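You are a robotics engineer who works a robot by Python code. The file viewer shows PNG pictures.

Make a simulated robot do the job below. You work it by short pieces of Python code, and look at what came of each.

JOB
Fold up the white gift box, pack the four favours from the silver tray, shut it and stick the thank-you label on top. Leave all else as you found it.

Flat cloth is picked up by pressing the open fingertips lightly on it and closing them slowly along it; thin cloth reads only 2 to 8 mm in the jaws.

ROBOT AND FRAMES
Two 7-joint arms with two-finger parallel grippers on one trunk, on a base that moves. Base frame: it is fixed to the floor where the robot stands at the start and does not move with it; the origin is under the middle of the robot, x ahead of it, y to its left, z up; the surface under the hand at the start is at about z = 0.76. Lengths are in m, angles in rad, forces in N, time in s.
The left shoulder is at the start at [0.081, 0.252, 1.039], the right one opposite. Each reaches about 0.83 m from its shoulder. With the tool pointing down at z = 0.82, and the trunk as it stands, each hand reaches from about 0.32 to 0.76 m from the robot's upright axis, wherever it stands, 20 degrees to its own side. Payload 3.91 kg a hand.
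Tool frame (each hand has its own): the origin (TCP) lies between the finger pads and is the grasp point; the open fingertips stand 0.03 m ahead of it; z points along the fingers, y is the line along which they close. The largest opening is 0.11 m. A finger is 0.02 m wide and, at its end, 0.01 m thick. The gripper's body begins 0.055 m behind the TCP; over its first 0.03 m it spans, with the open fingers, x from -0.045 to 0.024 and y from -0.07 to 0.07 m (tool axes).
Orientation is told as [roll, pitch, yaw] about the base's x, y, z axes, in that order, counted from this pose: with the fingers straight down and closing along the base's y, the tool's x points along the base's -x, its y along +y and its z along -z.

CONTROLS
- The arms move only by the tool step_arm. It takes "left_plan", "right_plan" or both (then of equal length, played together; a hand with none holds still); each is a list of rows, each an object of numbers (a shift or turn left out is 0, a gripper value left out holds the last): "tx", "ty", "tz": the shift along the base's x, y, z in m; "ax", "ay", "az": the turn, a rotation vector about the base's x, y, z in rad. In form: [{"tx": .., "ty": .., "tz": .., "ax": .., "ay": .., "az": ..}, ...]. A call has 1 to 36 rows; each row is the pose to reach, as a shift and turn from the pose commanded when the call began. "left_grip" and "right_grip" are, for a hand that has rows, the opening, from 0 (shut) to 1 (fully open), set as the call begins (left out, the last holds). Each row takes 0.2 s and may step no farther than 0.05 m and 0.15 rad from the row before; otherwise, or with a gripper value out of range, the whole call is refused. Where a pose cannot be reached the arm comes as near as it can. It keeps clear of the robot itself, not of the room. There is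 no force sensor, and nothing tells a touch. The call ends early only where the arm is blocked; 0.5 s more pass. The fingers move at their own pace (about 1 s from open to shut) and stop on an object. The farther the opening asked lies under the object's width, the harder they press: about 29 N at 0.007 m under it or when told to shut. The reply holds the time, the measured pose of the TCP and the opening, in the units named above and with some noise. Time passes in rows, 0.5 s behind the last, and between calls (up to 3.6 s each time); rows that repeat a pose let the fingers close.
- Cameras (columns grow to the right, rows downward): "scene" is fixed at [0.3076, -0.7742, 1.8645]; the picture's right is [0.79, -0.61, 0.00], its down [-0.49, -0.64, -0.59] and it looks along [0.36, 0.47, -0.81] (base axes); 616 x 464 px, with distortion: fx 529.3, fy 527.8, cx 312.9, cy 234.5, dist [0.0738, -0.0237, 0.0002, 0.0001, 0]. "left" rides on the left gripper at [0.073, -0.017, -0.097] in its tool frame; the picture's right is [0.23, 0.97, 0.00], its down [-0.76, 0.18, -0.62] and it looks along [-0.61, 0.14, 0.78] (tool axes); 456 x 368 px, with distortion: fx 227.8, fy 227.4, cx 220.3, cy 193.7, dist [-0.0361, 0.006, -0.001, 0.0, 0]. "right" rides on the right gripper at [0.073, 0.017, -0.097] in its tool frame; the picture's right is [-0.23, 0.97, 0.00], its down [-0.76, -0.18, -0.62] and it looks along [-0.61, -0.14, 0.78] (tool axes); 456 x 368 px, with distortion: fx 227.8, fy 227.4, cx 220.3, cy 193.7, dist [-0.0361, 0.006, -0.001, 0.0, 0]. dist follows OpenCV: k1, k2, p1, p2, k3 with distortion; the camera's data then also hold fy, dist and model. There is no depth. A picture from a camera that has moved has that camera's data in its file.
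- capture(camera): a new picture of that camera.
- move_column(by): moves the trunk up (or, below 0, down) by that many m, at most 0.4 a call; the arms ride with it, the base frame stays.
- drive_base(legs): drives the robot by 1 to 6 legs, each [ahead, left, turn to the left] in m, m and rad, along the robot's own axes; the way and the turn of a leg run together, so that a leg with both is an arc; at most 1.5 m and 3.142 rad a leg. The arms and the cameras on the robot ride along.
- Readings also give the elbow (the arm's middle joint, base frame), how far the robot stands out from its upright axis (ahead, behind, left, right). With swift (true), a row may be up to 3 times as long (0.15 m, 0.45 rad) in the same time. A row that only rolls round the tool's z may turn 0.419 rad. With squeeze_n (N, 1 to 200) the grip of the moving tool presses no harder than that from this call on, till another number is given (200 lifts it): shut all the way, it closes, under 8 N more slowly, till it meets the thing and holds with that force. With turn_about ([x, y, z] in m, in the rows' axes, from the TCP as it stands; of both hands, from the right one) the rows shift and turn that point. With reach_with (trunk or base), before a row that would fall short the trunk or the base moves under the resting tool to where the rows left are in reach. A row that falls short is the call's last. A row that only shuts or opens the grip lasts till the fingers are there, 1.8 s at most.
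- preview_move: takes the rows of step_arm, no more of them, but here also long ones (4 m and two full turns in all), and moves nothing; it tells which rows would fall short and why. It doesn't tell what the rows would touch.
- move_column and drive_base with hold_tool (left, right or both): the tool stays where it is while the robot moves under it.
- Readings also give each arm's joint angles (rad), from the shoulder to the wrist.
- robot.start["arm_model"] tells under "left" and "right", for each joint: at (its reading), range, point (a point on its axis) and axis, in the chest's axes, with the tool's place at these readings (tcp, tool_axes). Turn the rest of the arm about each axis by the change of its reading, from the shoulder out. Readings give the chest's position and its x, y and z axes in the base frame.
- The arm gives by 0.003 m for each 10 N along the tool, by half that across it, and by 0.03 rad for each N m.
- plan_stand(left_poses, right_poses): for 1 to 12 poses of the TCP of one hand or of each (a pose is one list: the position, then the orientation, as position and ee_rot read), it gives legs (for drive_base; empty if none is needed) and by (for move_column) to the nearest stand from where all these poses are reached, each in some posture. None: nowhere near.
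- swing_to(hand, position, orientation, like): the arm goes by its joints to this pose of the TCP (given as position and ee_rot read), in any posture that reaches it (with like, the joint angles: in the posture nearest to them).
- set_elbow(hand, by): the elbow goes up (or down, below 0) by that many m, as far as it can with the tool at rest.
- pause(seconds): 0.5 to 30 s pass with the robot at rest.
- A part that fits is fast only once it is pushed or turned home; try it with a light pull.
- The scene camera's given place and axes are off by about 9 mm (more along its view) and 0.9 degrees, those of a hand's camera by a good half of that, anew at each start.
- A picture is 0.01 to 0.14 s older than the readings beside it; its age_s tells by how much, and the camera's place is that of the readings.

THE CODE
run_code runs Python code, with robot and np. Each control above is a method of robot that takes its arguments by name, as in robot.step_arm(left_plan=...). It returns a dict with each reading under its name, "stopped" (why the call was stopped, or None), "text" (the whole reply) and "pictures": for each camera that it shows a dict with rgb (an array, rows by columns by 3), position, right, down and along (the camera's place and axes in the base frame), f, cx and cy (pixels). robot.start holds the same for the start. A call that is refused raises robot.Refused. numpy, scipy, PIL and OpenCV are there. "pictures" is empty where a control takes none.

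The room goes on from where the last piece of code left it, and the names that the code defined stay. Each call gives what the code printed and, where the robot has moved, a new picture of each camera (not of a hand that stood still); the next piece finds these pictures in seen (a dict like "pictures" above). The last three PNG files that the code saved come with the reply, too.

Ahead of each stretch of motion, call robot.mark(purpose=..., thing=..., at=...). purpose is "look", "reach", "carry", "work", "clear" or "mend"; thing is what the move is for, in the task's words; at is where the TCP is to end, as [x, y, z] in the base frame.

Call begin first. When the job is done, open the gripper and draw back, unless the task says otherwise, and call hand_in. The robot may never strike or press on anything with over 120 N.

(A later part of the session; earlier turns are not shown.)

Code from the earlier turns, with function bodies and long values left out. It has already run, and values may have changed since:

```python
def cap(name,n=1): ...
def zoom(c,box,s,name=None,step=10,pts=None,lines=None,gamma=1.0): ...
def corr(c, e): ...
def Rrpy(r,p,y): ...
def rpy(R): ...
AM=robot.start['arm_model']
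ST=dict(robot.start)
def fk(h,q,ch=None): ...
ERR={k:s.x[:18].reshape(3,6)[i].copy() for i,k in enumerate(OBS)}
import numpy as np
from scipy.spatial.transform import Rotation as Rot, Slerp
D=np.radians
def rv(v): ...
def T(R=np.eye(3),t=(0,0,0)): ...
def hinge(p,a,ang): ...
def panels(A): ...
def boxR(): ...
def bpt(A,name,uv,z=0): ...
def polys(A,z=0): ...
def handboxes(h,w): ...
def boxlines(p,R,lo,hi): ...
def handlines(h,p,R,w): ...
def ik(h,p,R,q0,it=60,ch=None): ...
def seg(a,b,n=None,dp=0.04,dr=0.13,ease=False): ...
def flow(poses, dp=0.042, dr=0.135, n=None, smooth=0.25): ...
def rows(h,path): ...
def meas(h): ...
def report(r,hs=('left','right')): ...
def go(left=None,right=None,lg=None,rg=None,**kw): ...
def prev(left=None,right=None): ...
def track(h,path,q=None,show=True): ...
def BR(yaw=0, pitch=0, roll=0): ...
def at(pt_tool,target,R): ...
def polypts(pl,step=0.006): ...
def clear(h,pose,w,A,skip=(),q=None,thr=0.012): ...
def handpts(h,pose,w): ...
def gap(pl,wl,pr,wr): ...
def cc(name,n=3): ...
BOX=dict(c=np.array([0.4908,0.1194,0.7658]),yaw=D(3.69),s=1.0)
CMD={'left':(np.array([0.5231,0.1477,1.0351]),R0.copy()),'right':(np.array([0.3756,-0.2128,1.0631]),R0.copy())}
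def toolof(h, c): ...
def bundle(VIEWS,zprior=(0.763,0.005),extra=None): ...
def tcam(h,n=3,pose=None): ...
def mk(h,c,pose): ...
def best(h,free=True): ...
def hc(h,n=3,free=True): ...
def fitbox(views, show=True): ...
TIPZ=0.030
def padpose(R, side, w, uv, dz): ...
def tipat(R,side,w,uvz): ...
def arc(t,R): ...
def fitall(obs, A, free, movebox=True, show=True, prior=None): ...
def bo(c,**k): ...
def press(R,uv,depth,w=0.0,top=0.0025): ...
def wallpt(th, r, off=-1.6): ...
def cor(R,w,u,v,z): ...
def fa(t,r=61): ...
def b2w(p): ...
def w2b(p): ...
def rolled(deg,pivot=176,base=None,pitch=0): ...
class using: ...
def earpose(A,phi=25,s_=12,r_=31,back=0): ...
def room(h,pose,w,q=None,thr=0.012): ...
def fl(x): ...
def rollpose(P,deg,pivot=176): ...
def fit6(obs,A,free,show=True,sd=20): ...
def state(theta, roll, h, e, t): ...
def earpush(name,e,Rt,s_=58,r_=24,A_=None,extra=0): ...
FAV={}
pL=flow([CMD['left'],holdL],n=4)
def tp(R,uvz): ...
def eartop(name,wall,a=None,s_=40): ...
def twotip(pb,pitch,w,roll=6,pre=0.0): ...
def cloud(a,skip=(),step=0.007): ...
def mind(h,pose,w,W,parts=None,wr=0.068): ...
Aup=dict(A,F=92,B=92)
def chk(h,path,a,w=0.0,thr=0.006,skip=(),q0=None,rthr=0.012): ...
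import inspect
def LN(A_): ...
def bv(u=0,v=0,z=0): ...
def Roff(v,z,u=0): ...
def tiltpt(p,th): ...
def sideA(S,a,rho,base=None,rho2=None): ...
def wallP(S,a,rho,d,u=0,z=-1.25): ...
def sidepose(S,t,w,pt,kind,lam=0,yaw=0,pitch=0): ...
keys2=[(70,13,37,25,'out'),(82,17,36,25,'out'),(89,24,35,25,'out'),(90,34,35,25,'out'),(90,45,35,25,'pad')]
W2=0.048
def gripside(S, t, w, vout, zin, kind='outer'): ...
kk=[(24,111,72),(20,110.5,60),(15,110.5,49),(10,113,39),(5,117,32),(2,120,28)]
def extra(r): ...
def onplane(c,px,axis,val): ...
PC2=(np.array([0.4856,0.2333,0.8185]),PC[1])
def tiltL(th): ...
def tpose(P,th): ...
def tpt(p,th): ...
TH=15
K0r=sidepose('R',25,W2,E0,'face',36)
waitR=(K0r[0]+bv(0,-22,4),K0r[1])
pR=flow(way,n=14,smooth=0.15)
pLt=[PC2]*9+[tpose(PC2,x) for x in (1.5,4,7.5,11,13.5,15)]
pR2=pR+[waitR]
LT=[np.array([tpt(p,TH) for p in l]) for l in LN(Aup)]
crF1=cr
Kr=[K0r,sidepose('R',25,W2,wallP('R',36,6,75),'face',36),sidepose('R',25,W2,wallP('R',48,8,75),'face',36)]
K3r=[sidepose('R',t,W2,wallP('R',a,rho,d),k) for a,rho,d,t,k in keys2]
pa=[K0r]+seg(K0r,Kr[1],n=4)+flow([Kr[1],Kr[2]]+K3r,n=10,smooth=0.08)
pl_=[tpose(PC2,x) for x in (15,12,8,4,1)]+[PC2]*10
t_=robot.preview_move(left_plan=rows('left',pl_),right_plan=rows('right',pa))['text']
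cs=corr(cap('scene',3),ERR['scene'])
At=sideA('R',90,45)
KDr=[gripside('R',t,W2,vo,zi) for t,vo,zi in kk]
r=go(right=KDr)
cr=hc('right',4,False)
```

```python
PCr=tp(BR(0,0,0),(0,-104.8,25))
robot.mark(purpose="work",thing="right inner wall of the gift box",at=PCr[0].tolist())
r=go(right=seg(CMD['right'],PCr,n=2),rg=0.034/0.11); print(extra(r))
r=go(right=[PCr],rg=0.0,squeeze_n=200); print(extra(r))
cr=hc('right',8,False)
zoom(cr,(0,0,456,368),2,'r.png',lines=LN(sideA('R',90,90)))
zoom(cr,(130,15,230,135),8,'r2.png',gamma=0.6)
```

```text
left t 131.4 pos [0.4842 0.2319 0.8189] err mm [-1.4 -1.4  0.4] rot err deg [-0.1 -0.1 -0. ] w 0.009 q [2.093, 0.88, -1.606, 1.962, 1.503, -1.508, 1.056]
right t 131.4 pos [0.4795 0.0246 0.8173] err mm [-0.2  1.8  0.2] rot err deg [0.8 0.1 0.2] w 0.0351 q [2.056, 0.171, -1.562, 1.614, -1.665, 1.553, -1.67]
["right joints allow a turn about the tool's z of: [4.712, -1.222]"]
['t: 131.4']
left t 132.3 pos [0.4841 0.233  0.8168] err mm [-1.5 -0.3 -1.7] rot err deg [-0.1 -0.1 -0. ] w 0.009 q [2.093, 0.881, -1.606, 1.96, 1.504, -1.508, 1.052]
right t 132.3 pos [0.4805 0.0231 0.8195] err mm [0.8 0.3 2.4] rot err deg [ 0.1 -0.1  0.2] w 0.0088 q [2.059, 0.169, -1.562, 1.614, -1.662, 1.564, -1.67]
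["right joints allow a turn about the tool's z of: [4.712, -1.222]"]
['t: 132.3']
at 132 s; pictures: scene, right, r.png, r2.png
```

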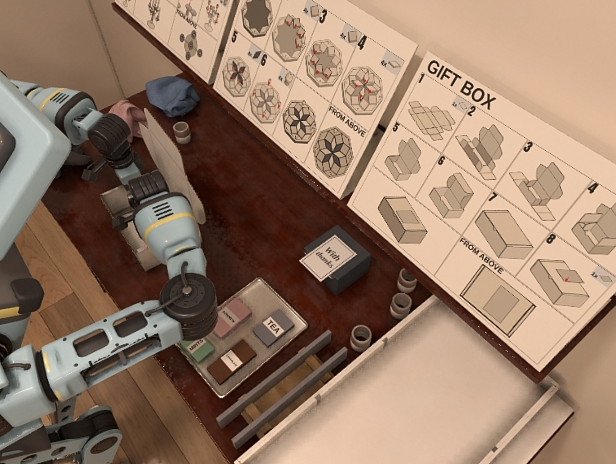

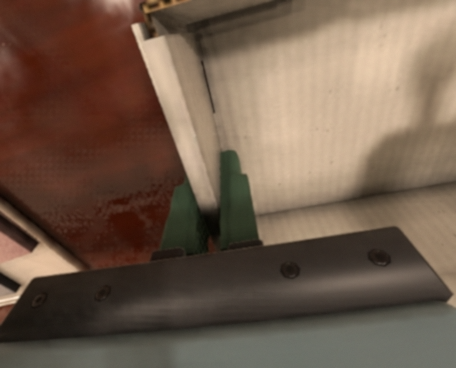

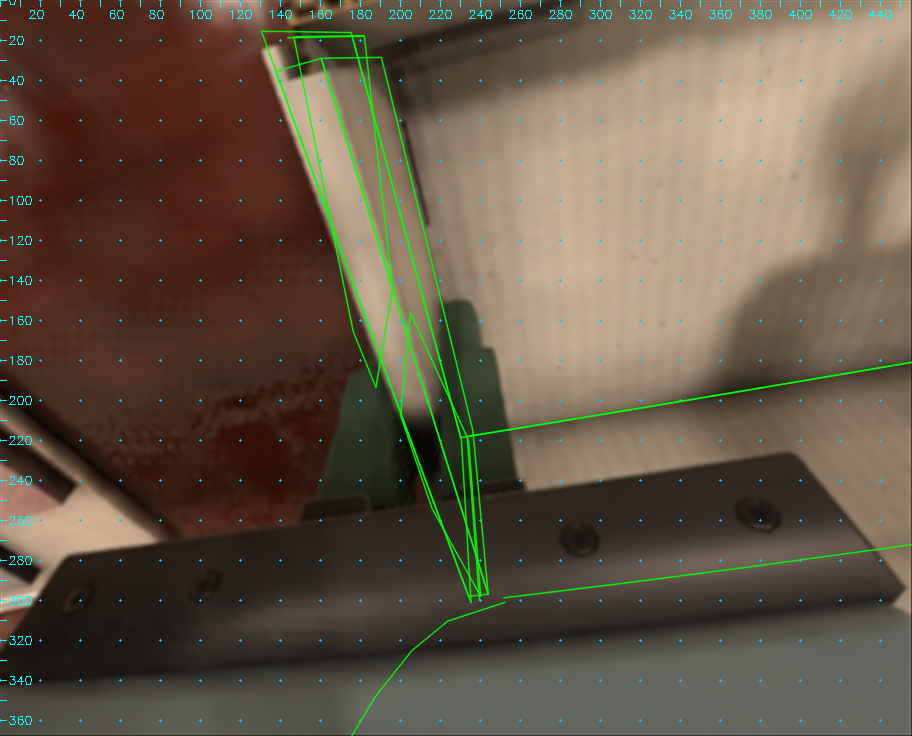

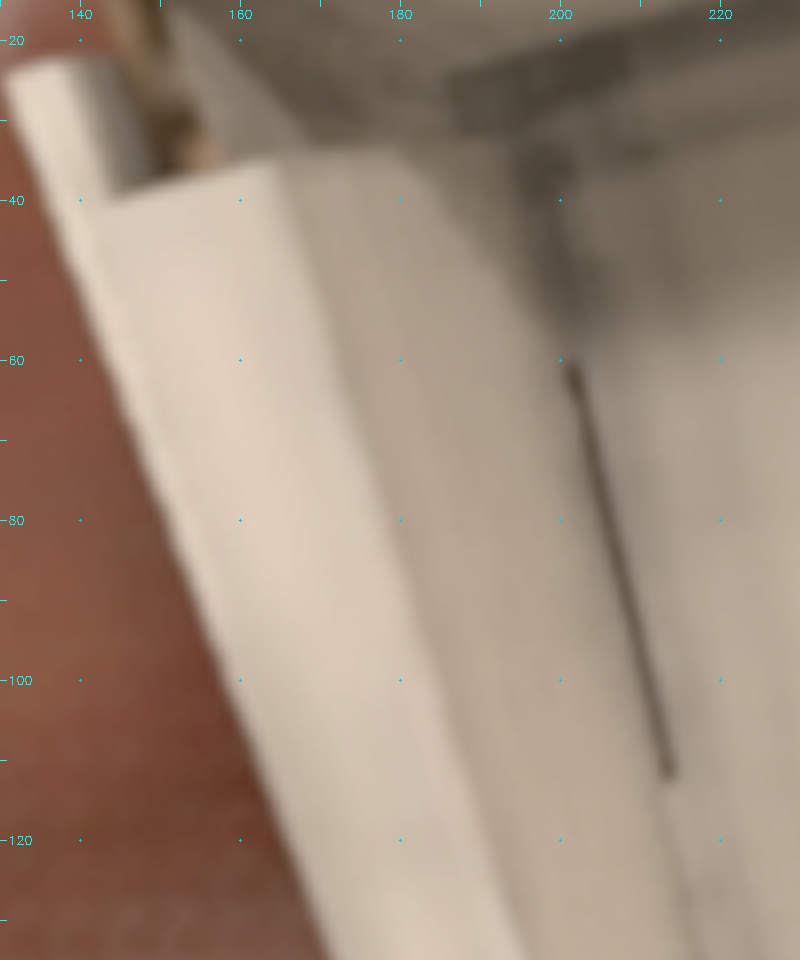

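```python
pm,_=meas('left'); pn,_=meas('right')
print(w2b(pm).round(1),w2b(pn).round(1))
BOX['c']=BOX['c']+bv(0,(w2b(pm)[1]+w2b(pn)[1])/2,0)
Aup.update(oR=90,rR=90,iR=90,eBR=90,eFR=90,F=87,B=88)
W3=0.024
R00=BR(0,0,0)
upL=[tp(R00,(0,105.3,z)) for z in (28,45,68)]+[tp(R00,(0,107,88)),tp(R00,(0,116,90))]
upR=[tp(R00,(0,-105.3,z)) for z in (28,45,68)]+[tp(R00,(0,-107,88)),tp(R00,(0,-116,90))]
robot.mark(purpose="reach",thing="tops of both double side walls",at=upR[-1][0].tolist())
r=go(left=upL,right=upR,lg=W3/0.11,rg=W3/0.11); print(extra(r))
cl=hc('left',6); cr=hc('right',6); cs=corr(cap('scene',3),ERR['scene'])
zoom(cl,(0,0,456,368),2,'l.png',lines=LN(Aup),gamma=0.8)
zoom(cr,(0,0,456,368),2,'r.png',lines=LN(Aup),gamma=0.8)
zoom(cs,(60,80,280,340),4,'s.png',lines=LN(Aup))
```

```text
[ -2.1 103.8  54.5] [   0.8 -104.5   57.2]
left t 133.7 pos [0.4853 0.2453 0.8822] err mm [-1.3  0.4 -0.4] rot err deg [-0.1 -0.1  0.1] w 0.0237 q [2.182, 0.911, -1.52, 1.962, 1.614, -1.63, 1.023]
right t 133.7 pos [0.4793 0.0109 0.8816] err mm [ 0.  -0.3 -1. ] rot err deg [ 0.1 -0.1  0.2] w 0.0236 q [2.15, 0.201, -1.484, 1.649, -1.567, 1.655, -1.667]
["left joints allow a turn about the tool's z of: [4.014, -1.92]", "right joints allow a turn about the tool's z of: [4.712, -1.222]"]
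['t: 133.7']
at 134 s; pictures: scene, right, left, l.png, r.png, s.png
```

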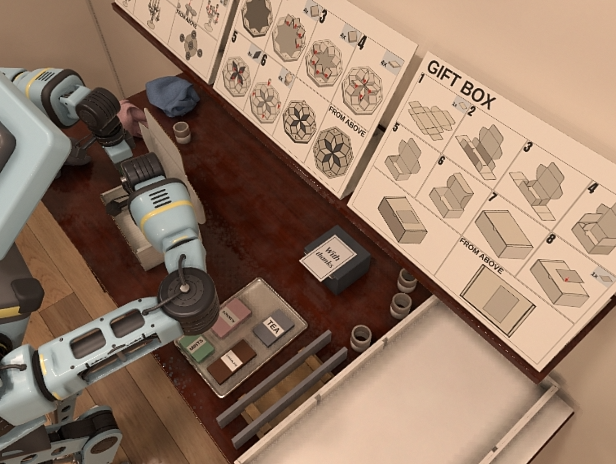

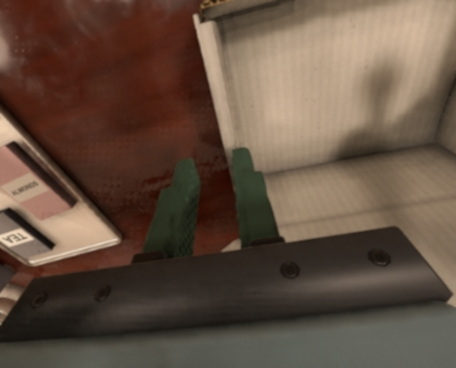

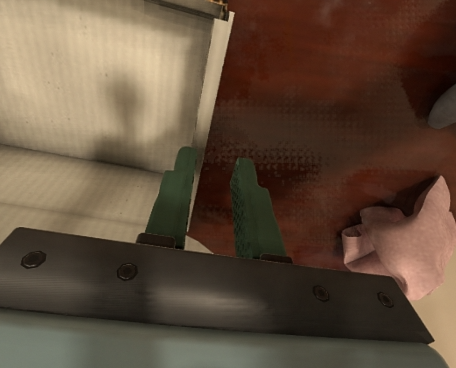

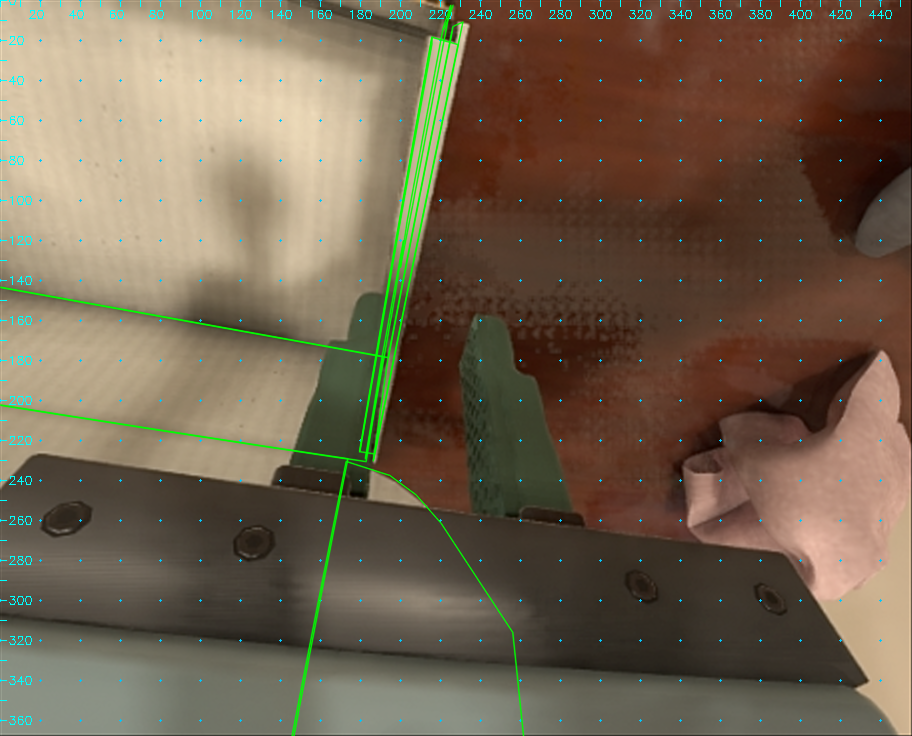

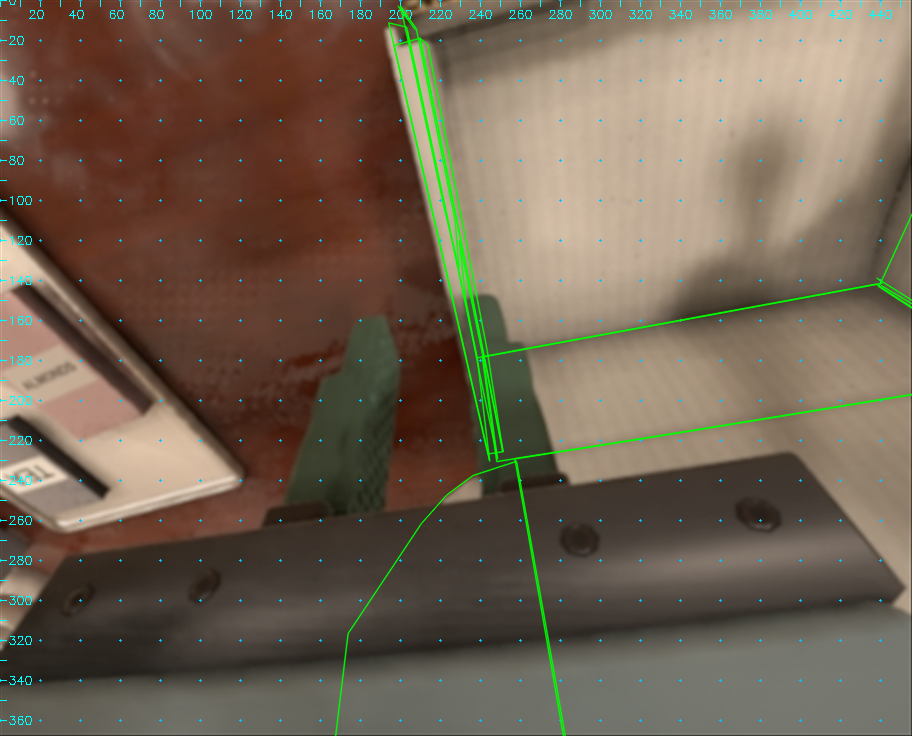

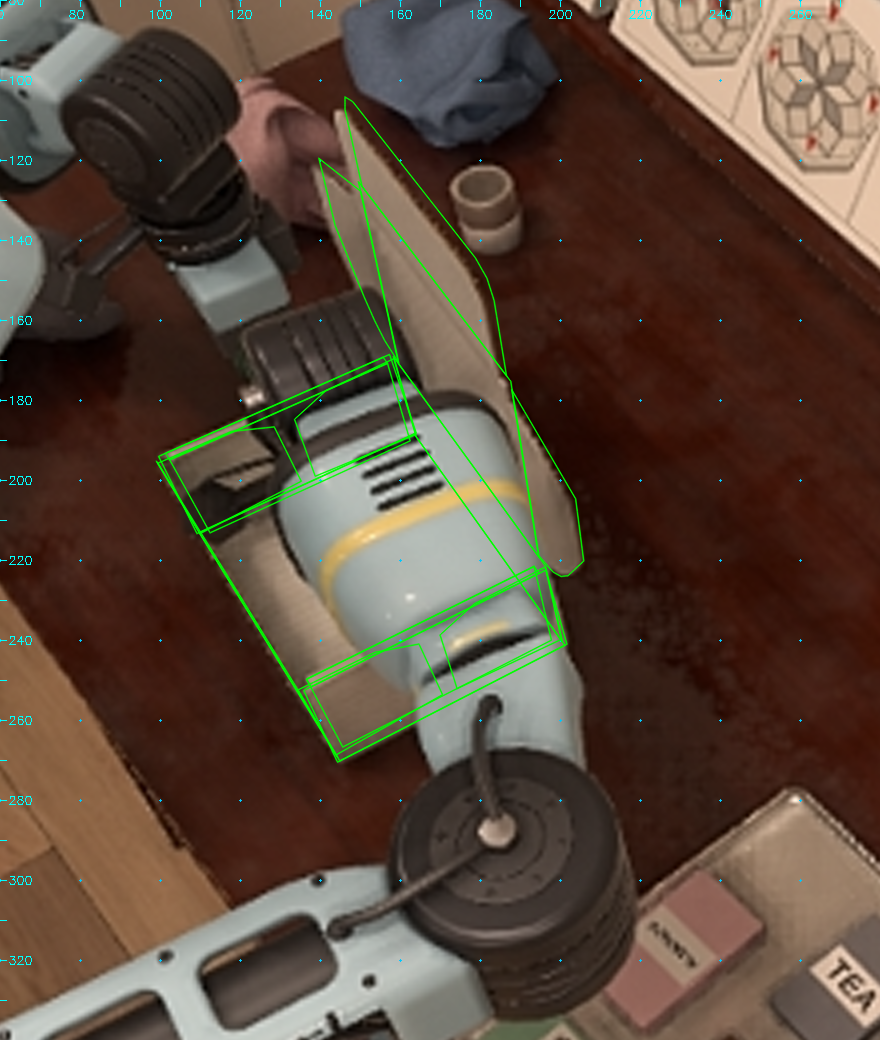

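```python
dL=[tp(R00,(0,118,z)) for z in (81,76,72.5)]
dR=[tp(R00,(0,-118,z)) for z in (81,76,72.5)]
robot.mark(purpose="work",thing="tops of both inner walls (tabs home)",at=dR[-1][0].tolist())
r=go(left=dL,right=dR); print(extra(r))
for h in ('left','right'):
    p_,R_=meas(h); print(h,w2b(p_+R_[:,2]*TIPZ).round(1))
cl=hc('left',6,False); cr=hc('right',6,False); cs=corr(cap('scene',3),ERR['scene'])
zoom(cl,(120,0,300,240),4,'l.png',gamma=0.7)
zoom(cr,(140,0,320,240),4,'r.png',gamma=0.7)
```

```text
left t 134.5 pos [0.4854 0.2455 0.871 ] err mm [-1.3 -1.4  6. ] rot err deg [-0.3 -0.4  0.3] w 0.0243 q [2.183, 0.92, -1.555, 1.963, 1.599, -1.59, 1.018]
right t 134.5 pos [0.4798 0.0094 0.8719] err mm [0.6 0.2 6.9] rot err deg [ 0.5 -0.2  0.2] w 0.0234 q [2.133, 0.211, -1.492, 1.656, -1.585, 1.637, -1.672]
["left joints allow a turn about the tool's z of: [4.014, -1.92]", "right joints allow a turn about the tool's z of: [4.712, -1.222]"]
['t: 134.5']
left [ -1.  116.4  78.5]
right [   0.7 -117.5   79.4]
at 134 s; pictures: scene, right, left, l.png, r.png
```

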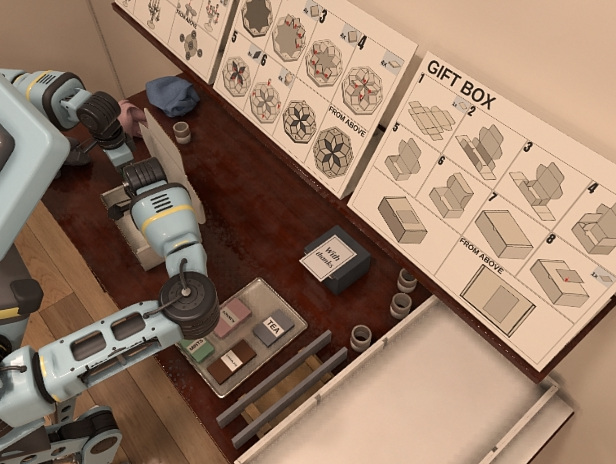

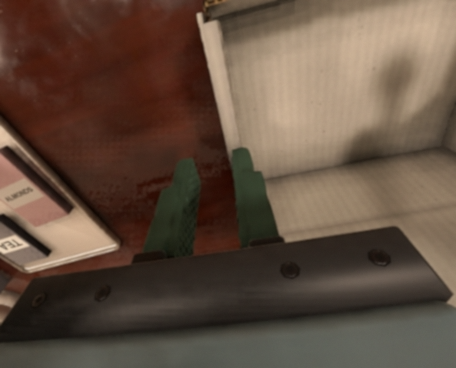

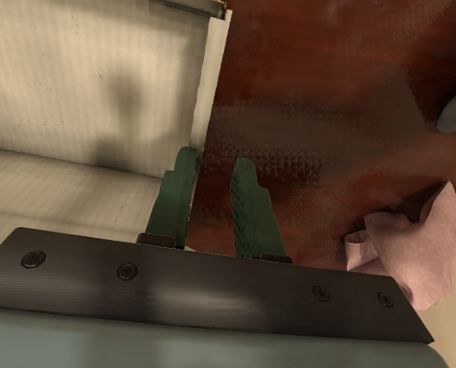

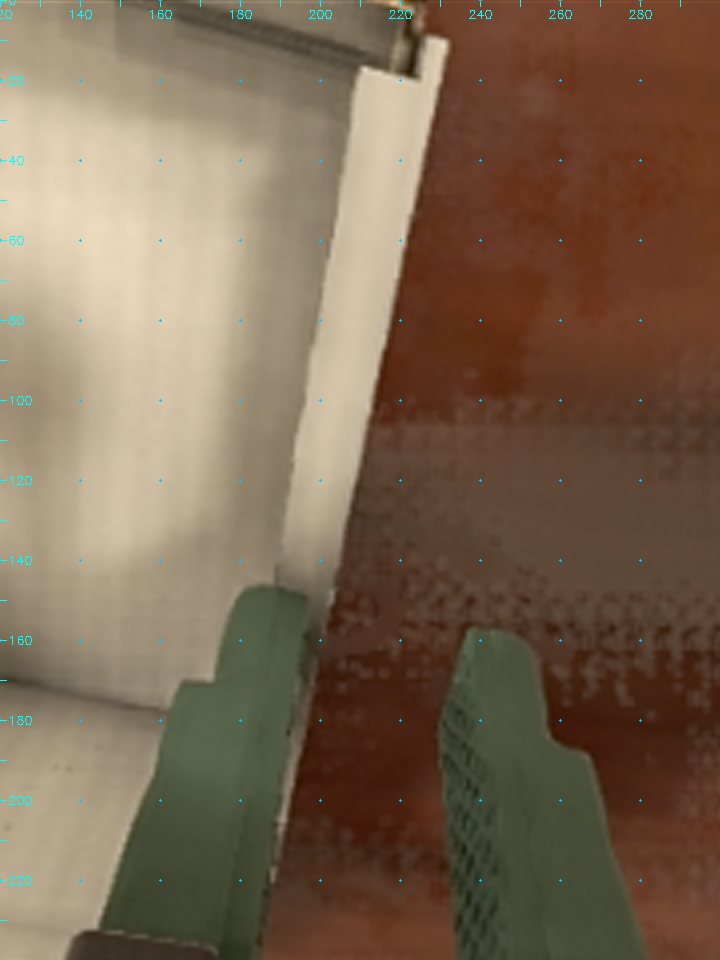

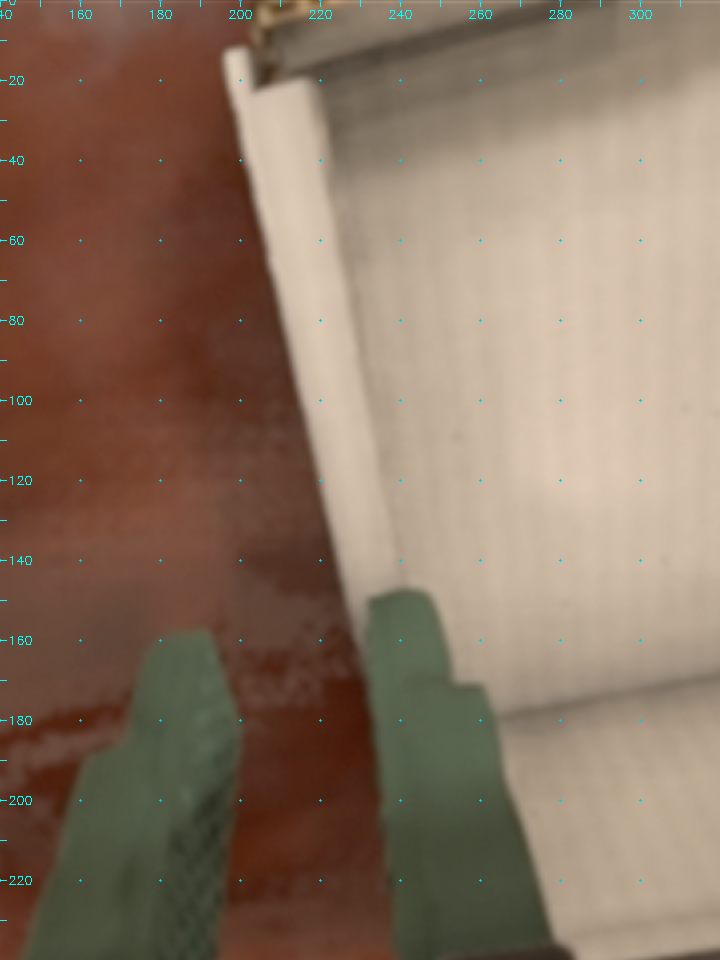

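```python
print(FAV)
flat=dict(Aup); 
for nm in ('dL','tuck','lid'):
    print(nm,panels(Aup)[nm] if False else '', [w2b(x).round(1).tolist() for x in polys(dict(Aup,B=90,lid=0))[nm]])
```

```text
{'almonds': {'c': array([ 0.49745866, -0.21606437,  0.77602818]), 'yaw': np.float64(0.13638000611939025), 'P': array([[ 0.53713815, -0.18368293,  0.77853154],
       [ 0.5452131 , -0.23644709,  0.7768946 ],
       [ 0.4576304 , -0.24828578,  0.77320835],
       [ 0.44985301, -0.19584167,  0.77547821]])}, 'tea': {'c': array([ 0.56564855, -0.29726834,  0.77330157]), 'yaw': np.float64(0.1051448042529236), 'P': array([[ 0.60209971, -0.2666216 ,  0.77156318],
       [ 0.60566741, -0.31984489,  0.77614665],
       [ 0.53048588, -0.32726786,  0.77260785],
       [ 0.52434119, -0.27533901,  0.77288861]])}, 'choc': {'c': array([ 0.44815645, -0.30974682,  0.77299032]), 'yaw': np.float64(0.09884990275540312), 'P': array([[ 0.49366754, -0.28202958,  0.77474213],
       [ 0.50037214, -0.32777218,  0.7736446 ],
       [ 0.40197054, -0.33707981,  0.77123708],
       [ 0.39661558, -0.29210569,  0.77233748]])}, 'mints': {'c': array([ 0.4056654 , -0.23183433,  0.77441916]), 'yaw': np.float64(0.13547407460438995), 'P': array([[ 0.42209578, -0.19498531,  0.77392924],
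       [ 0.432294  , -0.26281403,  0.77434068],
       [ 0.38841213, -0.2681264 ,  0.77645447],
       [ 0.37985967, -0.20141159,  0.77295225]])}, 'tray': {'c': array([ 0.50134337, -0.2635469 ,  0.76625187]), 'yaw': np.float64(0.10277801012161053), 'P': array([[ 0.61260223, -0.16575434,  0.768717  ],
       [ 0.63115345, -0.33647526,  0.76787862],
       [ 0.3896994 , -0.36342731,  0.76688917],
       [ 0.37191841, -0.18853069,  0.76152272]])}}
dL  [[76.0, 96.5, 79.0], [76.0, 116.0, 83.0], [76.0, 128.0, 91.0], [76.0, 139.0, 103.0], [76.0, 165.5, 143.0], [76.0, 166.0, 196.5], [76.0, 96.5, 221.0], [76.0, 96.5, 79.0]]
tuck  [[76.0, -92.0, 228.0], [76.0, -92.0, 284.0], [76.0, -87.0, 296.0], [76.0, -75.0, 301.0], [76.0, 75.0, 301.0], [76.0, 87.0, 296.0], [76.0, 92.0, 284.0], [76.0, 92.0, 228.0], [76.0, -92.0, 228.0]]
lid  [[76.0, -97.0, 77.5], [76.0, -97.0, 228.0], [76.0, 97.0, 228.0], [76.0, 97.0, 77.5], [76.0, -97.0, 77.5]]
at 134 s; pictures: none, as the robot has not moved
```

```python
SZ={'almonds':(0.088,0.053),'tea':(0.077,0.053),'choc':(0.098,0.046),'mints':(0.0435,0.068)}
def favlines(n,zb=0.7625):
    f=FAV[n]; a,b=SZ[n]; Rz=Rot.from_euler('z',f['yaw']).as_matrix()
    T_=np.array([f['c']+Rz@np.array([sx*a/2,sy*b/2,0]) for sx,sy in [(1,1),(1,-1),(-1,-1),(-1,1),(1,1)]])
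    Bm=T_.copy(); Bm[:,2]=zb
    return [T_,Bm]
FL=sum([favlines(n) for n in SZ],[])+[np.vstack([FAV['tray']['P'],FAV['tray']['P'][:1]])]
zoom(crF1,(0,0,250,300),3,'a.png',lines=FL)
zoom(cr,(0,100,140,290),5,'b.png',lines=FL)
zoom(cs,(170,270,320,400),6,'c.png',lines=FL)
```

```text
at 134 s; pictures: a.png, b.png, c.png
```

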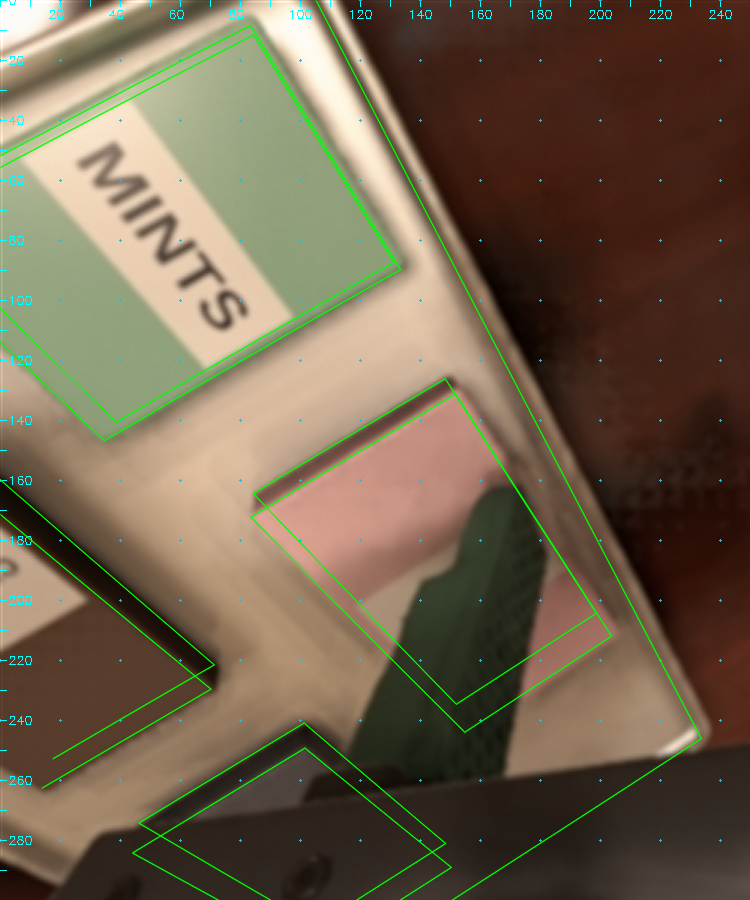

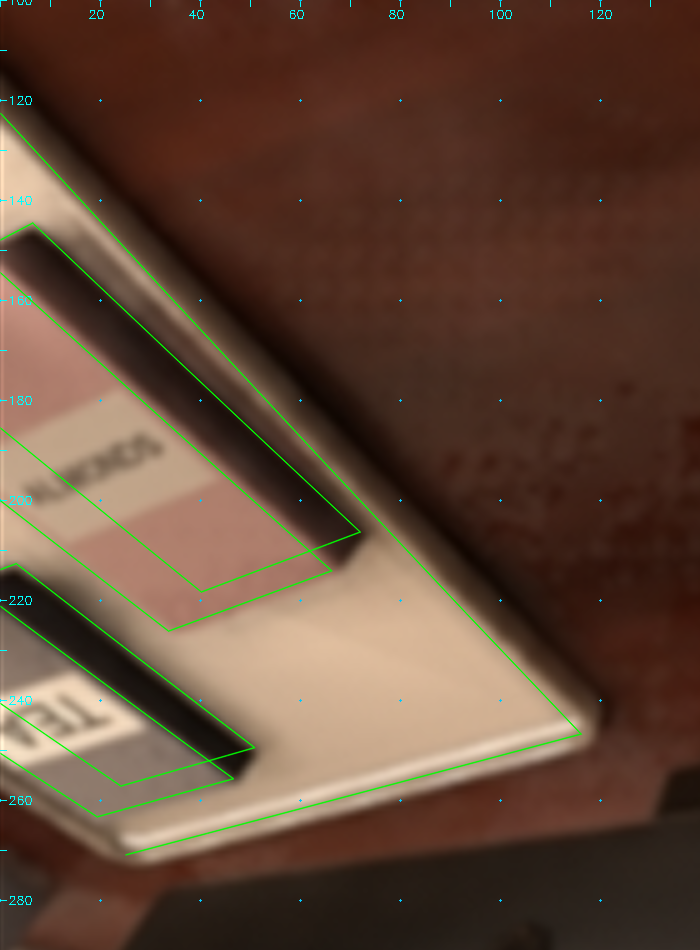

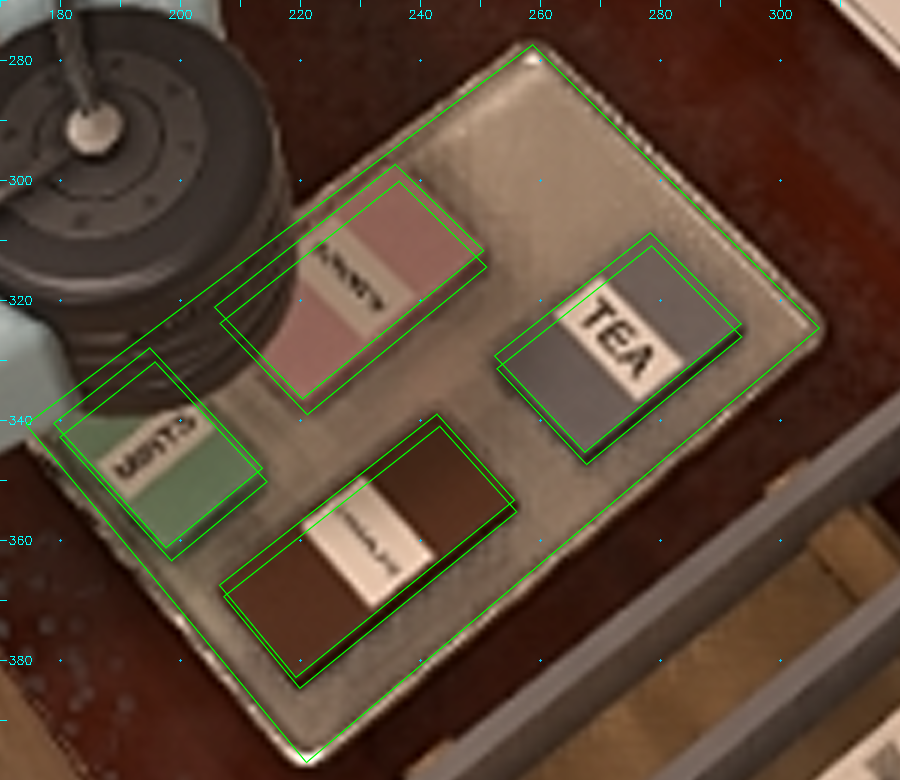

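```python
print({h:[(np.round(j['range'],2).tolist()) for j in AM[h]['joints']] if 'joints' in AM[h] else AM[h].keys() for h in ('left','right')})
Aup.update(B=88.5,lid=-0.5,F=87)
def pframe(A_,name,uv):
    o=bpt(A_,name,uv); x=bpt(A_,name,(uv[0]+10,uv[1]))-o; y=bpt(A_,name,(uv[0],uv[1]+10))-o
    x/=np.linalg.norm(x); y/=np.linalg.norm(y); return o,np.column_stack([x,y,np.cross(x,y)])
def lidA(beta,phi,psi=0,base=None):
    A_=dict(Aup if base is None else base); A_['lid']=beta+90-A_['B']; A_['dL']=phi; A_['dR']=phi; A_['tuck']=psi; return A_
def flappinch(S,beta,phi,t0,cam,s_tip=88,dep=52,shift=0):
    sg=1 if S=='L' else -1
    o,Fm=pframe(lidA(beta,phi),'d'+S,(153.7+s_tip,sg*(96.5+dep)))
    es=Fm[:,0]; ed=sg*Fm[:,1]
    z=-(np.cos(D(t0))*es+np.sin(D(t0))*ed)
    x=(np.cos(D(t0))*ed-np.sin(D(t0))*es)*(1 if cam=='out' else -1)
    R_=np.column_stack([x,np.cross(z,x),z])
    return (o-z*TIPZ+bv(shift),R_)
for sh in (0,60,100):
    keys=[(0,0),(0,30),(0,60),(0,94),(15,94),(30,94),(47,94)]
    kl=[flappinch('L',b,f,8,'out',shift=sh*b/47) for b,f in keys]
    kr=[flappinch('R',b,f,35,'in',s_tip=90,dep=42,shift=sh*b/47) for b,f in keys]
    print('shift',sh,[gap(a,0.003,b,0.003) for a,b in zip(kl,kr)])
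    upl=(CMD['left'][0]+bv(-10,80,150),BR(-45,0,0)); upr=(CMD['right'][0]+bv(-10,-80,150),BR(-45,0,15))
    t_=robot.preview_move(left_plan=rows('left',[upl]+kl),right_plan=rows('right',[upr]+kr))['text']; print(t_)
for (b,f),a,c_ in zip(keys,[flappinch('L',b,f,8,'out') for b,f in keys],[flappinch('R',b,f,35,'in',s_tip=90,dep=42) for b,f in keys]):
    print(b,f,a[0].round(3),fl(clear('left',a,0.003,lidA(b,f),skip=('dL',),thr=0.02)),'|',fl(clear('right',c_,0.003,lidA(b,f),skip=('dR',),thr=0.02)))
```

```text
{'left': dict_keys(['at', 'range', 'point', 'axis', 'slides', 'tcp', 'tool_axes']), 'right': dict_keys(['at', 'range', 'point', 'axis', 'slides', 'tcp', 'tool_axes'])}
shift 0 [np.float64(239.2), np.float64(205.1), np.float64(127.1), np.float64(42.4), np.float64(42.4), np.float64(42.4), np.float64(42.4)]
left hand would fall short: row 8 (row 8: joint 4 at its end (1 is at the shoulder); short by 0.036 m and 0.279 rad; the last pose is in reach with the trunk moved by 0.1 m; with reach_with the robot looks for a place from which the rows are in reach)
right hand would fall short: row 5, 6, 7, 8 (row 5: joint 6, 7 at its end (1 is at the shoulder); short by 0.012 m and 1.728 rad; another posture of the arm reaches the last pose; with reach_with the robot looks for a place from which the rows are in reach)
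shift 60 [np.float64(239.2), np.float64(205.1), np.float64(127.1), np.float64(42.4), np.float64(42.4), np.float64(42.4), np.float64(42.4)]
right hand would fall short: row 5, 6, 7, 8 (row 5: joint 6, 7 at its end (1 is at the shoulder); short by 0.012 m and 1.728 rad; another posture of the arm reaches the last pose; with reach_with the robot looks for a place from which the rows are in reach)
shift 100 [np.float64(239.2), np.float64(205.1), np.float64(127.1), np.float64(42.4), np.float64(42.4), np.float64(42.4), np.float64(42.4)]
right hand would fall short: row 5, 6, 7, 8 (row 5: joint 6, 7 at its end (1 is at the shoulder); short by 0.012 m and 1.728 rad; another posture of the arm reaches the last pose; with reach_with the robot looks for a place from which the rows are in reach)
0 0 [0.566 0.279 0.959] [] | []
0 30 [0.538 0.273 0.959] [] | []
0 60 [0.516 0.253 0.959] [] | []
0 94 [0.508 0.221 0.959] [('tuck', 'body', 14.8)] | []
15 94 [0.479 0.221 0.94 ] [('tuck', 'body', 14.8)] | []
30 94 [0.456 0.222 0.914] [('tuck', 'body', 14.8)] | []
47 94 [0.439 0.223 0.88 ] [('tuck', 'body', 14.8), ('eFL', 'f+', 16.3), ('oL', 'f+', 14.5), ('rL', 'f+', 13.6), ('rL', 'f-', 18.0), ('iL', 'f+', 13.8), ('iL', 'f-', 18.0)] | []
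at 134 s; pictures: scene
```

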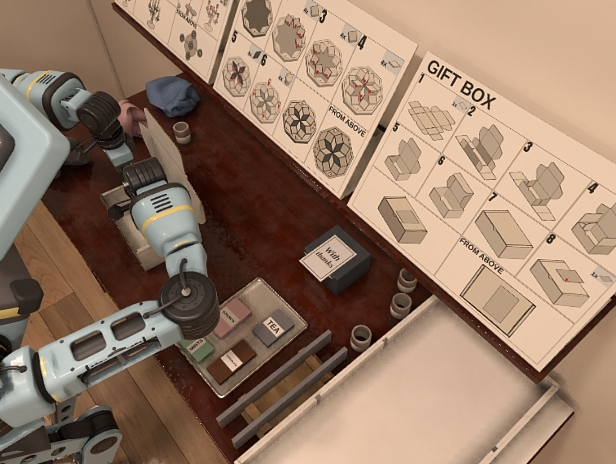

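```python
for h in ('left','right'):
    print(h,np.round(AM[h]['range'],2).tolist()); print(np.round(AM[h]['point'],3).tolist()); print(np.round(AM[h]['axis'],2).tolist(), AM[h]['tcp'], AM[h]['at'])
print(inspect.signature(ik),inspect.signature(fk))
print(ST['right_joint angles'])
o=ik('right',*CMD['right'],np.array(ST['right_joint angles'])) if len(inspect.signature(ik).parameters)>=4 else None
print(o)
```

```text
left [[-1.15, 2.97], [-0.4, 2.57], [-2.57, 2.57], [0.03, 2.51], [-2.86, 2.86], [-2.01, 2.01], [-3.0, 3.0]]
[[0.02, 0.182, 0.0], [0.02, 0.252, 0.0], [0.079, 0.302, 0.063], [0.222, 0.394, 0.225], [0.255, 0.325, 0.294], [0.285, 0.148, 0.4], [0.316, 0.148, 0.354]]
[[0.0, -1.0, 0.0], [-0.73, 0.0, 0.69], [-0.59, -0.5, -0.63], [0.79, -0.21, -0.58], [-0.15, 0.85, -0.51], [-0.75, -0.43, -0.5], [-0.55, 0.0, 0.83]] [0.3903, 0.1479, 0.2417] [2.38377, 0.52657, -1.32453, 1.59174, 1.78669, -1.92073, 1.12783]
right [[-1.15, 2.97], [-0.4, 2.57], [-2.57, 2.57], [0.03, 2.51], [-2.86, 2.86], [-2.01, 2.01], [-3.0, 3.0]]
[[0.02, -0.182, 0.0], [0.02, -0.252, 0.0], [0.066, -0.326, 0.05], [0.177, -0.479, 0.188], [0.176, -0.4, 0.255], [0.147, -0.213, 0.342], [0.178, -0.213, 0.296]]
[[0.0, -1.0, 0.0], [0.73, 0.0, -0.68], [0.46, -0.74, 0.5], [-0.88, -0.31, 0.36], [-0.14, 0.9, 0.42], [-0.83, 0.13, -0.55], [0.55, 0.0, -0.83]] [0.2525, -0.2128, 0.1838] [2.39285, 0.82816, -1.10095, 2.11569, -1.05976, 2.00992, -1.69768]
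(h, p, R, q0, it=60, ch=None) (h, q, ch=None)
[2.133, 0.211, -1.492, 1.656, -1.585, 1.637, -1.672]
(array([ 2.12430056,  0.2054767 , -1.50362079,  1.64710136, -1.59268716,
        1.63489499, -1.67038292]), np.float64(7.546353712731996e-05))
at 134 s; pictures: none, as the robot has not moved
```

```python
def follow(h,poses,q0,show=True):
    q=np.array(q0,float); out=[]
    prevP=None
    for P_ in poses:
        sub=[P_] if prevP is None else seg(prevP,P_,dp=0.02,dr=0.08)
        worst=0
        for S_ in sub:
            q,e=ik(h,S_[0],S_[1],q); worst=max(worst,e)
        out.append((q.copy(),worst)); prevP=P_
        if show: print(np.round(q,2),round(worst,4))
    return out
for sh in (0,70):
    print('shift',sh)
    kr=[flappinch('R',b,f,35,'in',s_tip=90,dep=42,shift=sh*b/47) for b,f in keys]
    follow('right',[CMD['right'],upr]+kr,ST['right_joint angles'])
    kl=[flappinch('L',b,f,8,'out',shift=sh*b/47) for b,f in keys]
    print('L'); follow('left',[CMD['left'],upl]+kl,ST['left_joint angles'])
print('R out variant')
for f0 in (0,15,30):
    kr=[flappinch('R',0,f,8,'out') for f in (94,60,f0)]
    follow('right',[CMD['right']]+kr,ST['right_joint angles'])
```

```text
shift 0
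[ 2.12  0.21 -1.5   1.65 -1.59  1.63 -1.67] 0.0001
[ 2.27  0.52 -1.24  1.83 -1.31  1.66 -0.95] 0.0
[ 2.07  0.49 -1.26  1.58 -1.36  1.3  -0.47] 0.0
[ 2.14  0.55 -1.35  1.9  -1.71  1.2   0.36] 0.0
[ 2.22  0.41 -1.43  2.01 -1.99  1.43  1.13] 0.0
[ 2.27  0.12 -1.48  1.83 -2.03  1.78  1.74] 0.0
[ 2.28  0.08 -1.62  2.03 -2.28  1.85  1.97] 0.0
[ 2.26 -0.01 -1.82  2.12 -2.53  1.99  2.16] 0.0
[ 2.48 -0.33 -2.22  2.09 -2.46  2.    2.67] 0.0
L
[ 2.17  0.91 -1.56  1.95  1.59 -1.59  1.01] 0.0001
[ 2.41  1.03 -1.4   1.83  1.8  -1.91  0.03] 0.0
[ 2.24  0.83 -1.4   1.53  1.74 -1.72 -0.87] 0.0
[ 2.26  0.91 -1.41  1.73  1.71 -1.67 -0.24] 0.0
[ 2.29  0.92 -1.43  1.87  1.67 -1.65  0.41] 0.0
[ 2.32  0.83 -1.47  1.91  1.63 -1.68  1.13] 0.0
[ 2.3   0.96 -1.49  2.23  1.38 -1.56  1.31] 0.0
[ 2.22  1.05 -1.56  2.49  0.99 -1.49  1.5 ] 0.0
[ 2.34  1.   -2.03  2.51  0.42 -1.4   1.82] 0.0426
shift 70
[ 2.12  0.21 -1.5   1.65 -1.59  1.63 -1.67] 0.0001
[ 2.27  0.52 -1.24  1.83 -1.31  1.66 -0.95] 0.0
[ 2.07  0.49 -1.26  1.58 -1.36  1.3  -0.47] 0.0
[ 2.14  0.55 -1.35  1.9  -1.71  1.2   0.36] 0.0
[ 2.22  0.41 -1.43  2.01 -1.99  1.43  1.13] 0.0
[ 2.27  0.12 -1.48  1.83 -2.03  1.78  1.74] 0.0
[ 2.27  0.1  -1.62  1.97 -2.3   1.8   1.91] 0.0
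[ 2.26  0.04 -1.82  2.02 -2.58  1.86  2.07] 0.0
[ 2.27 -0.09 -2.11  1.95 -2.81  1.94  2.3 ] 0.0
L
[ 2.17  0.91 -1.56  1.95  1.59 -1.59  1.01] 0.0001
[ 2.41  1.03 -1.4   1.83  1.8  -1.91  0.03] 0.0
[ 2.24  0.83 -1.4   1.53  1.74 -1.72 -0.87] 0.0
[ 2.26  0.91 -1.41  1.73  1.71 -1.67 -0.24] 0.0
[ 2.29  0.92 -1.43  1.87  1.67 -1.65  0.41] 0.0
[ 2.32  0.83 -1.47  1.91  1.63 -1.68  1.13] 0.0
[ 2.29  0.93 -1.5   2.15  1.37 -1.54  1.26] 0.0
[ 2.21  0.99 -1.56  2.33  0.99 -1.44  1.42] 0.0
[ 2.05  1.02 -1.67  2.42  0.43 -1.37  1.6 ] 0.0
R out variant
[ 2.12  0.21 -1.5   1.65 -1.59  1.63 -1.67] 0.0001
[ 2.29  0.11 -1.43  1.53 -1.57  1.72 -1.62] 0.0
[ 2.26  0.24 -1.4   1.62 -1.56  1.68 -2.25] 0.0
[ 2.22  0.32 -1.36  1.72 -1.56  1.64 -3.  ] 0.106
[ 2.12  0.21 -1.5   1.65 -1.59  1.63 -1.67] 0.0001
[ 2.29  0.11 -1.43  1.53 -1.57  1.72 -1.62] 0.0
[ 2.26  0.24 -1.4   1.62 -1.56  1.68 -2.25] 0.0
[ 2.21  0.31 -1.35  1.62 -1.54  1.66 -3.  ] 0.0398
[ 2.12  0.21 -1.5   1.65 -1.59  1.63 -1.67] 0.0001
[ 2.29  0.11 -1.43  1.53 -1.57  1.72 -1.62] 0.0
[ 2.26  0.24 -1.4   1.62 -1.56  1.68 -2.25] 0.0
[ 2.23  0.29 -1.37  1.57 -1.53  1.66 -2.87] 0.0
at 134 s; pictures: none, as the robot has not moved
```

```python
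for sh in (70,):
    kr=[flappinch('R',b,f,20,'in',s_tip=95,dep=48,shift=sh*b/47) for b,f in keys]
    follow('right',[CMD['right'],upr]+kr,ST['right_joint angles'])
print([fl(clear('right',flappinch('R',0,f,20,'in',s_tip=95,dep=48),0.003,lidA(0,f),skip=('dR',),thr=0.03)) for f in (0,50,94)])
def favpose(n,ztip,dx=0,dy=0):
    f=FAV[n]; R_=Rrpy([0,0,f['yaw']])
    return (np.array([f['c'][0]+dx,f['c'][1]+dy,ztip+TIPZ]),R_)
print(np.round(favpose('almonds',0.8)[1],2))
hov=favpose('almonds',0.815)
wayR=[CMD['right'],tp(R00,(0,-120,97)),tp(BR(3,0,0),(8,-200,98)),tp(BR(8,0,0),(20,-315,72)),hov]
pR=flow(wayR,n=9,smooth=0.15)
WL=tp(BR(-62,0,-6),(40,235,215))
wayL=[CMD['left'],tp(R00,(0,120,97)),tp(BR(-25,0,-3),(5,175,150)),WL]
pL=flow(wayL,n=10,smooth=0.15); pR=flow(wayR,n=10,smooth=0.15)
chk('right',pR[1:],Aup,0.024); chk('left',pL[1:],Aup,0.024)
t_=robot.preview_move(left_plan=rows('left',pL),right_plan=rows('right',pR))['text']; print(t_)
for P_,Q_ in zip(pL,pR): print(w2b(P_[0]+P_[1][:,2]*TIPZ).round(0),w2b(Q_[0]+Q_[1][:,2]*TIPZ).round(0))
```

```text
[ 2.12  0.21 -1.5   1.65 -1.59  1.63 -1.67] 0.0001
[ 2.27  0.52 -1.24  1.83 -1.31  1.66 -0.95] 0.0
[ 2.2   0.38 -1.34  1.49 -1.4   1.5  -0.41] 0.0
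[ 2.25  0.42 -1.4   1.72 -1.55  1.43  0.31] 0.0
[ 2.32  0.33 -1.47  1.8  -1.67  1.5   1.  ] 0.0
[ 2.38  0.13 -1.52  1.68 -1.69  1.65  1.64] 0.0
[ 2.4   0.13 -1.63  1.87 -1.94  1.62  1.84] 0.0
[ 2.39  0.08 -1.78  1.99 -2.23  1.66  2.05] 0.0
[ 2.35 -0.02 -2.    2.01 -2.56  1.77  2.25] 0.0
[[('tuck', 'cam', 20.7)], [('tuck', 'cam', 20.4)], [('tuck', 'cam', 18.7)]]
Traceback (most recent call last):
  File "code102", line 8, in <module>
    print(np.round(favpose('almonds',0.8)[1],2))
                   ~~~~~~~^^^^^^^^^^^^^^^
  File "code102", line 6, in favpose
    f=FAV[n]; R_=Rrpy([0,0,f['yaw']])
                 ~~~~^^^^^^^^^^^^^^^^
TypeError: Rrpy() missing 2 required positional arguments: 'p' and 'y'
at 134 s; pictures: none, as the robot has not moved
```

```python
def favpose(n,ztip,dx=0,dy=0):
    f=FAV[n]; R_=Rrpy(0,0,f['yaw'])
    return (np.array([f['c'][0]+dx,f['c'][1]+dy,ztip+TIPZ]),R_)
print(np.round(favpose('almonds',0.8)[1],2))
hov=favpose('almonds',0.815)
wayR=[CMD['right'],tp(R00,(0,-120,97)),tp(BR(3,0,0),(8,-200,98)),tp(BR(8,0,0),(20,-315,72)),hov]
WL=tp(BR(-62,0,-6),(40,235,215))
wayL=[CMD['left'],tp(R00,(0,120,97)),tp(BR(-25,0,-3),(5,175,150)),WL]
pL=flow(wayL,n=11,smooth=0.15); pR=flow(wayR,n=11,smooth=0.15)
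chk('right',pR[1:],Aup,0.024); chk('left',pL[1:],Aup,0.024)
t_=robot.preview_move(left_plan=rows('left',pL),right_plan=rows('right',pR))['text']; print(t_)
for P_,Q_ in zip(pL,pR): print(w2b(P_[0]+P_[1][:,2]*TIPZ).round(0),w2b(Q_[0]+Q_[1][:,2]*TIPZ).round(0))
```

```text
[[-0.99 -0.14  0.  ]
 [-0.14  0.99  0.  ]
 [ 0.    0.   -1.  ]]
right ik worst 0.0 q [ 2.07  0.81 -1.49  1.9  -1.62  1.61 -2.19] elbow [ 0.327 -0.473  1.024]
left ik worst 0.0 q [ 2.35  1.01 -1.39  1.56  1.77 -1.86 -0.51] elbow [0.274 0.518 1.089]
every row is in reach
[  0. 120.  90.] [   0. -120.   85.]
[  1. 132. 109.] [   1. -135.   97.]
[  3. 147. 123.] [   4. -161.   98.]
[  4. 162. 138.] [   7. -187.   98.]
[  6. 177. 152.] [   9. -214.   95.]
[ 13. 188. 164.] [  12. -240.   89.]
[ 19. 199. 176.] [  15. -266.   83.]
[ 26. 211. 189.] [  18. -292.   77.]
[ 33. 222. 201.] [  21. -317.   69.]
[ 38. 231. 211.] [  24. -334.   58.]
[ 40. 235. 215.] [  25. -341.   53.]
at 134 s; pictures: scene
```

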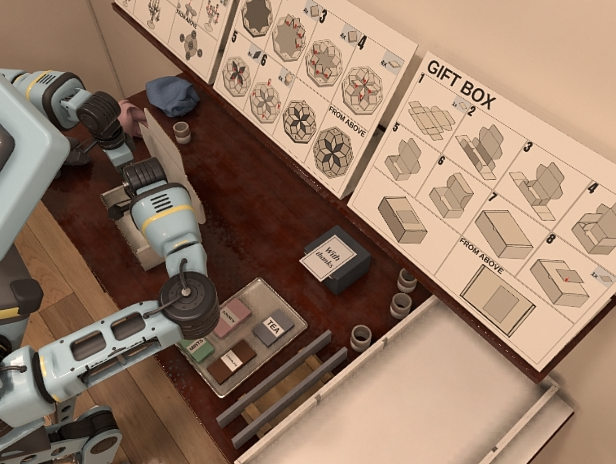

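```python
robot.mark(purpose="reach",thing="almonds (favour)",at=favpose('almonds',0.7695)[0].tolist())
r=go(left=pL,right=pR); print(extra(r))
cl=hc('left',4); cr=hc('right',4); cs=corr(cap('scene',3),ERR['scene'])
zoom(cr,(0,0,456,368),2,'r.png',lines=FL)
zoom(cl,(0,0,456,368),2,'l.png',lines=LN(Aup),gamma=0.8)
zoom(cs,(60,80,280,340),4,'s.png',lines=LN(Aup))
```

```text
left t 137.1 pos [0.5298 0.367  1.0078] err mm [-0.9  0.4 -0.6] rot err deg [-0.1  0.1 -0.1] w 0.0238 q [2.344, 1.018, -1.372, 1.571, 1.775, -1.874, -0.499]
right t 137.1 pos [ 0.499  -0.2168  0.8436] err mm [ 1.5 -0.7 -1.4] rot err deg [ 0.2  0.1 -0.1] w 0.0237 q [2.084, 0.817, -1.506, 1.904, -1.607, 1.599, -2.19]
["left joints allow a turn about the tool's z of: [2.443, -3.491]", "right joints allow a turn about the tool's z of: [5.236, -0.698]"]
['t: 137.1']
at 137 s; pictures: scene, right, left, r.png, l.png, s.png
```

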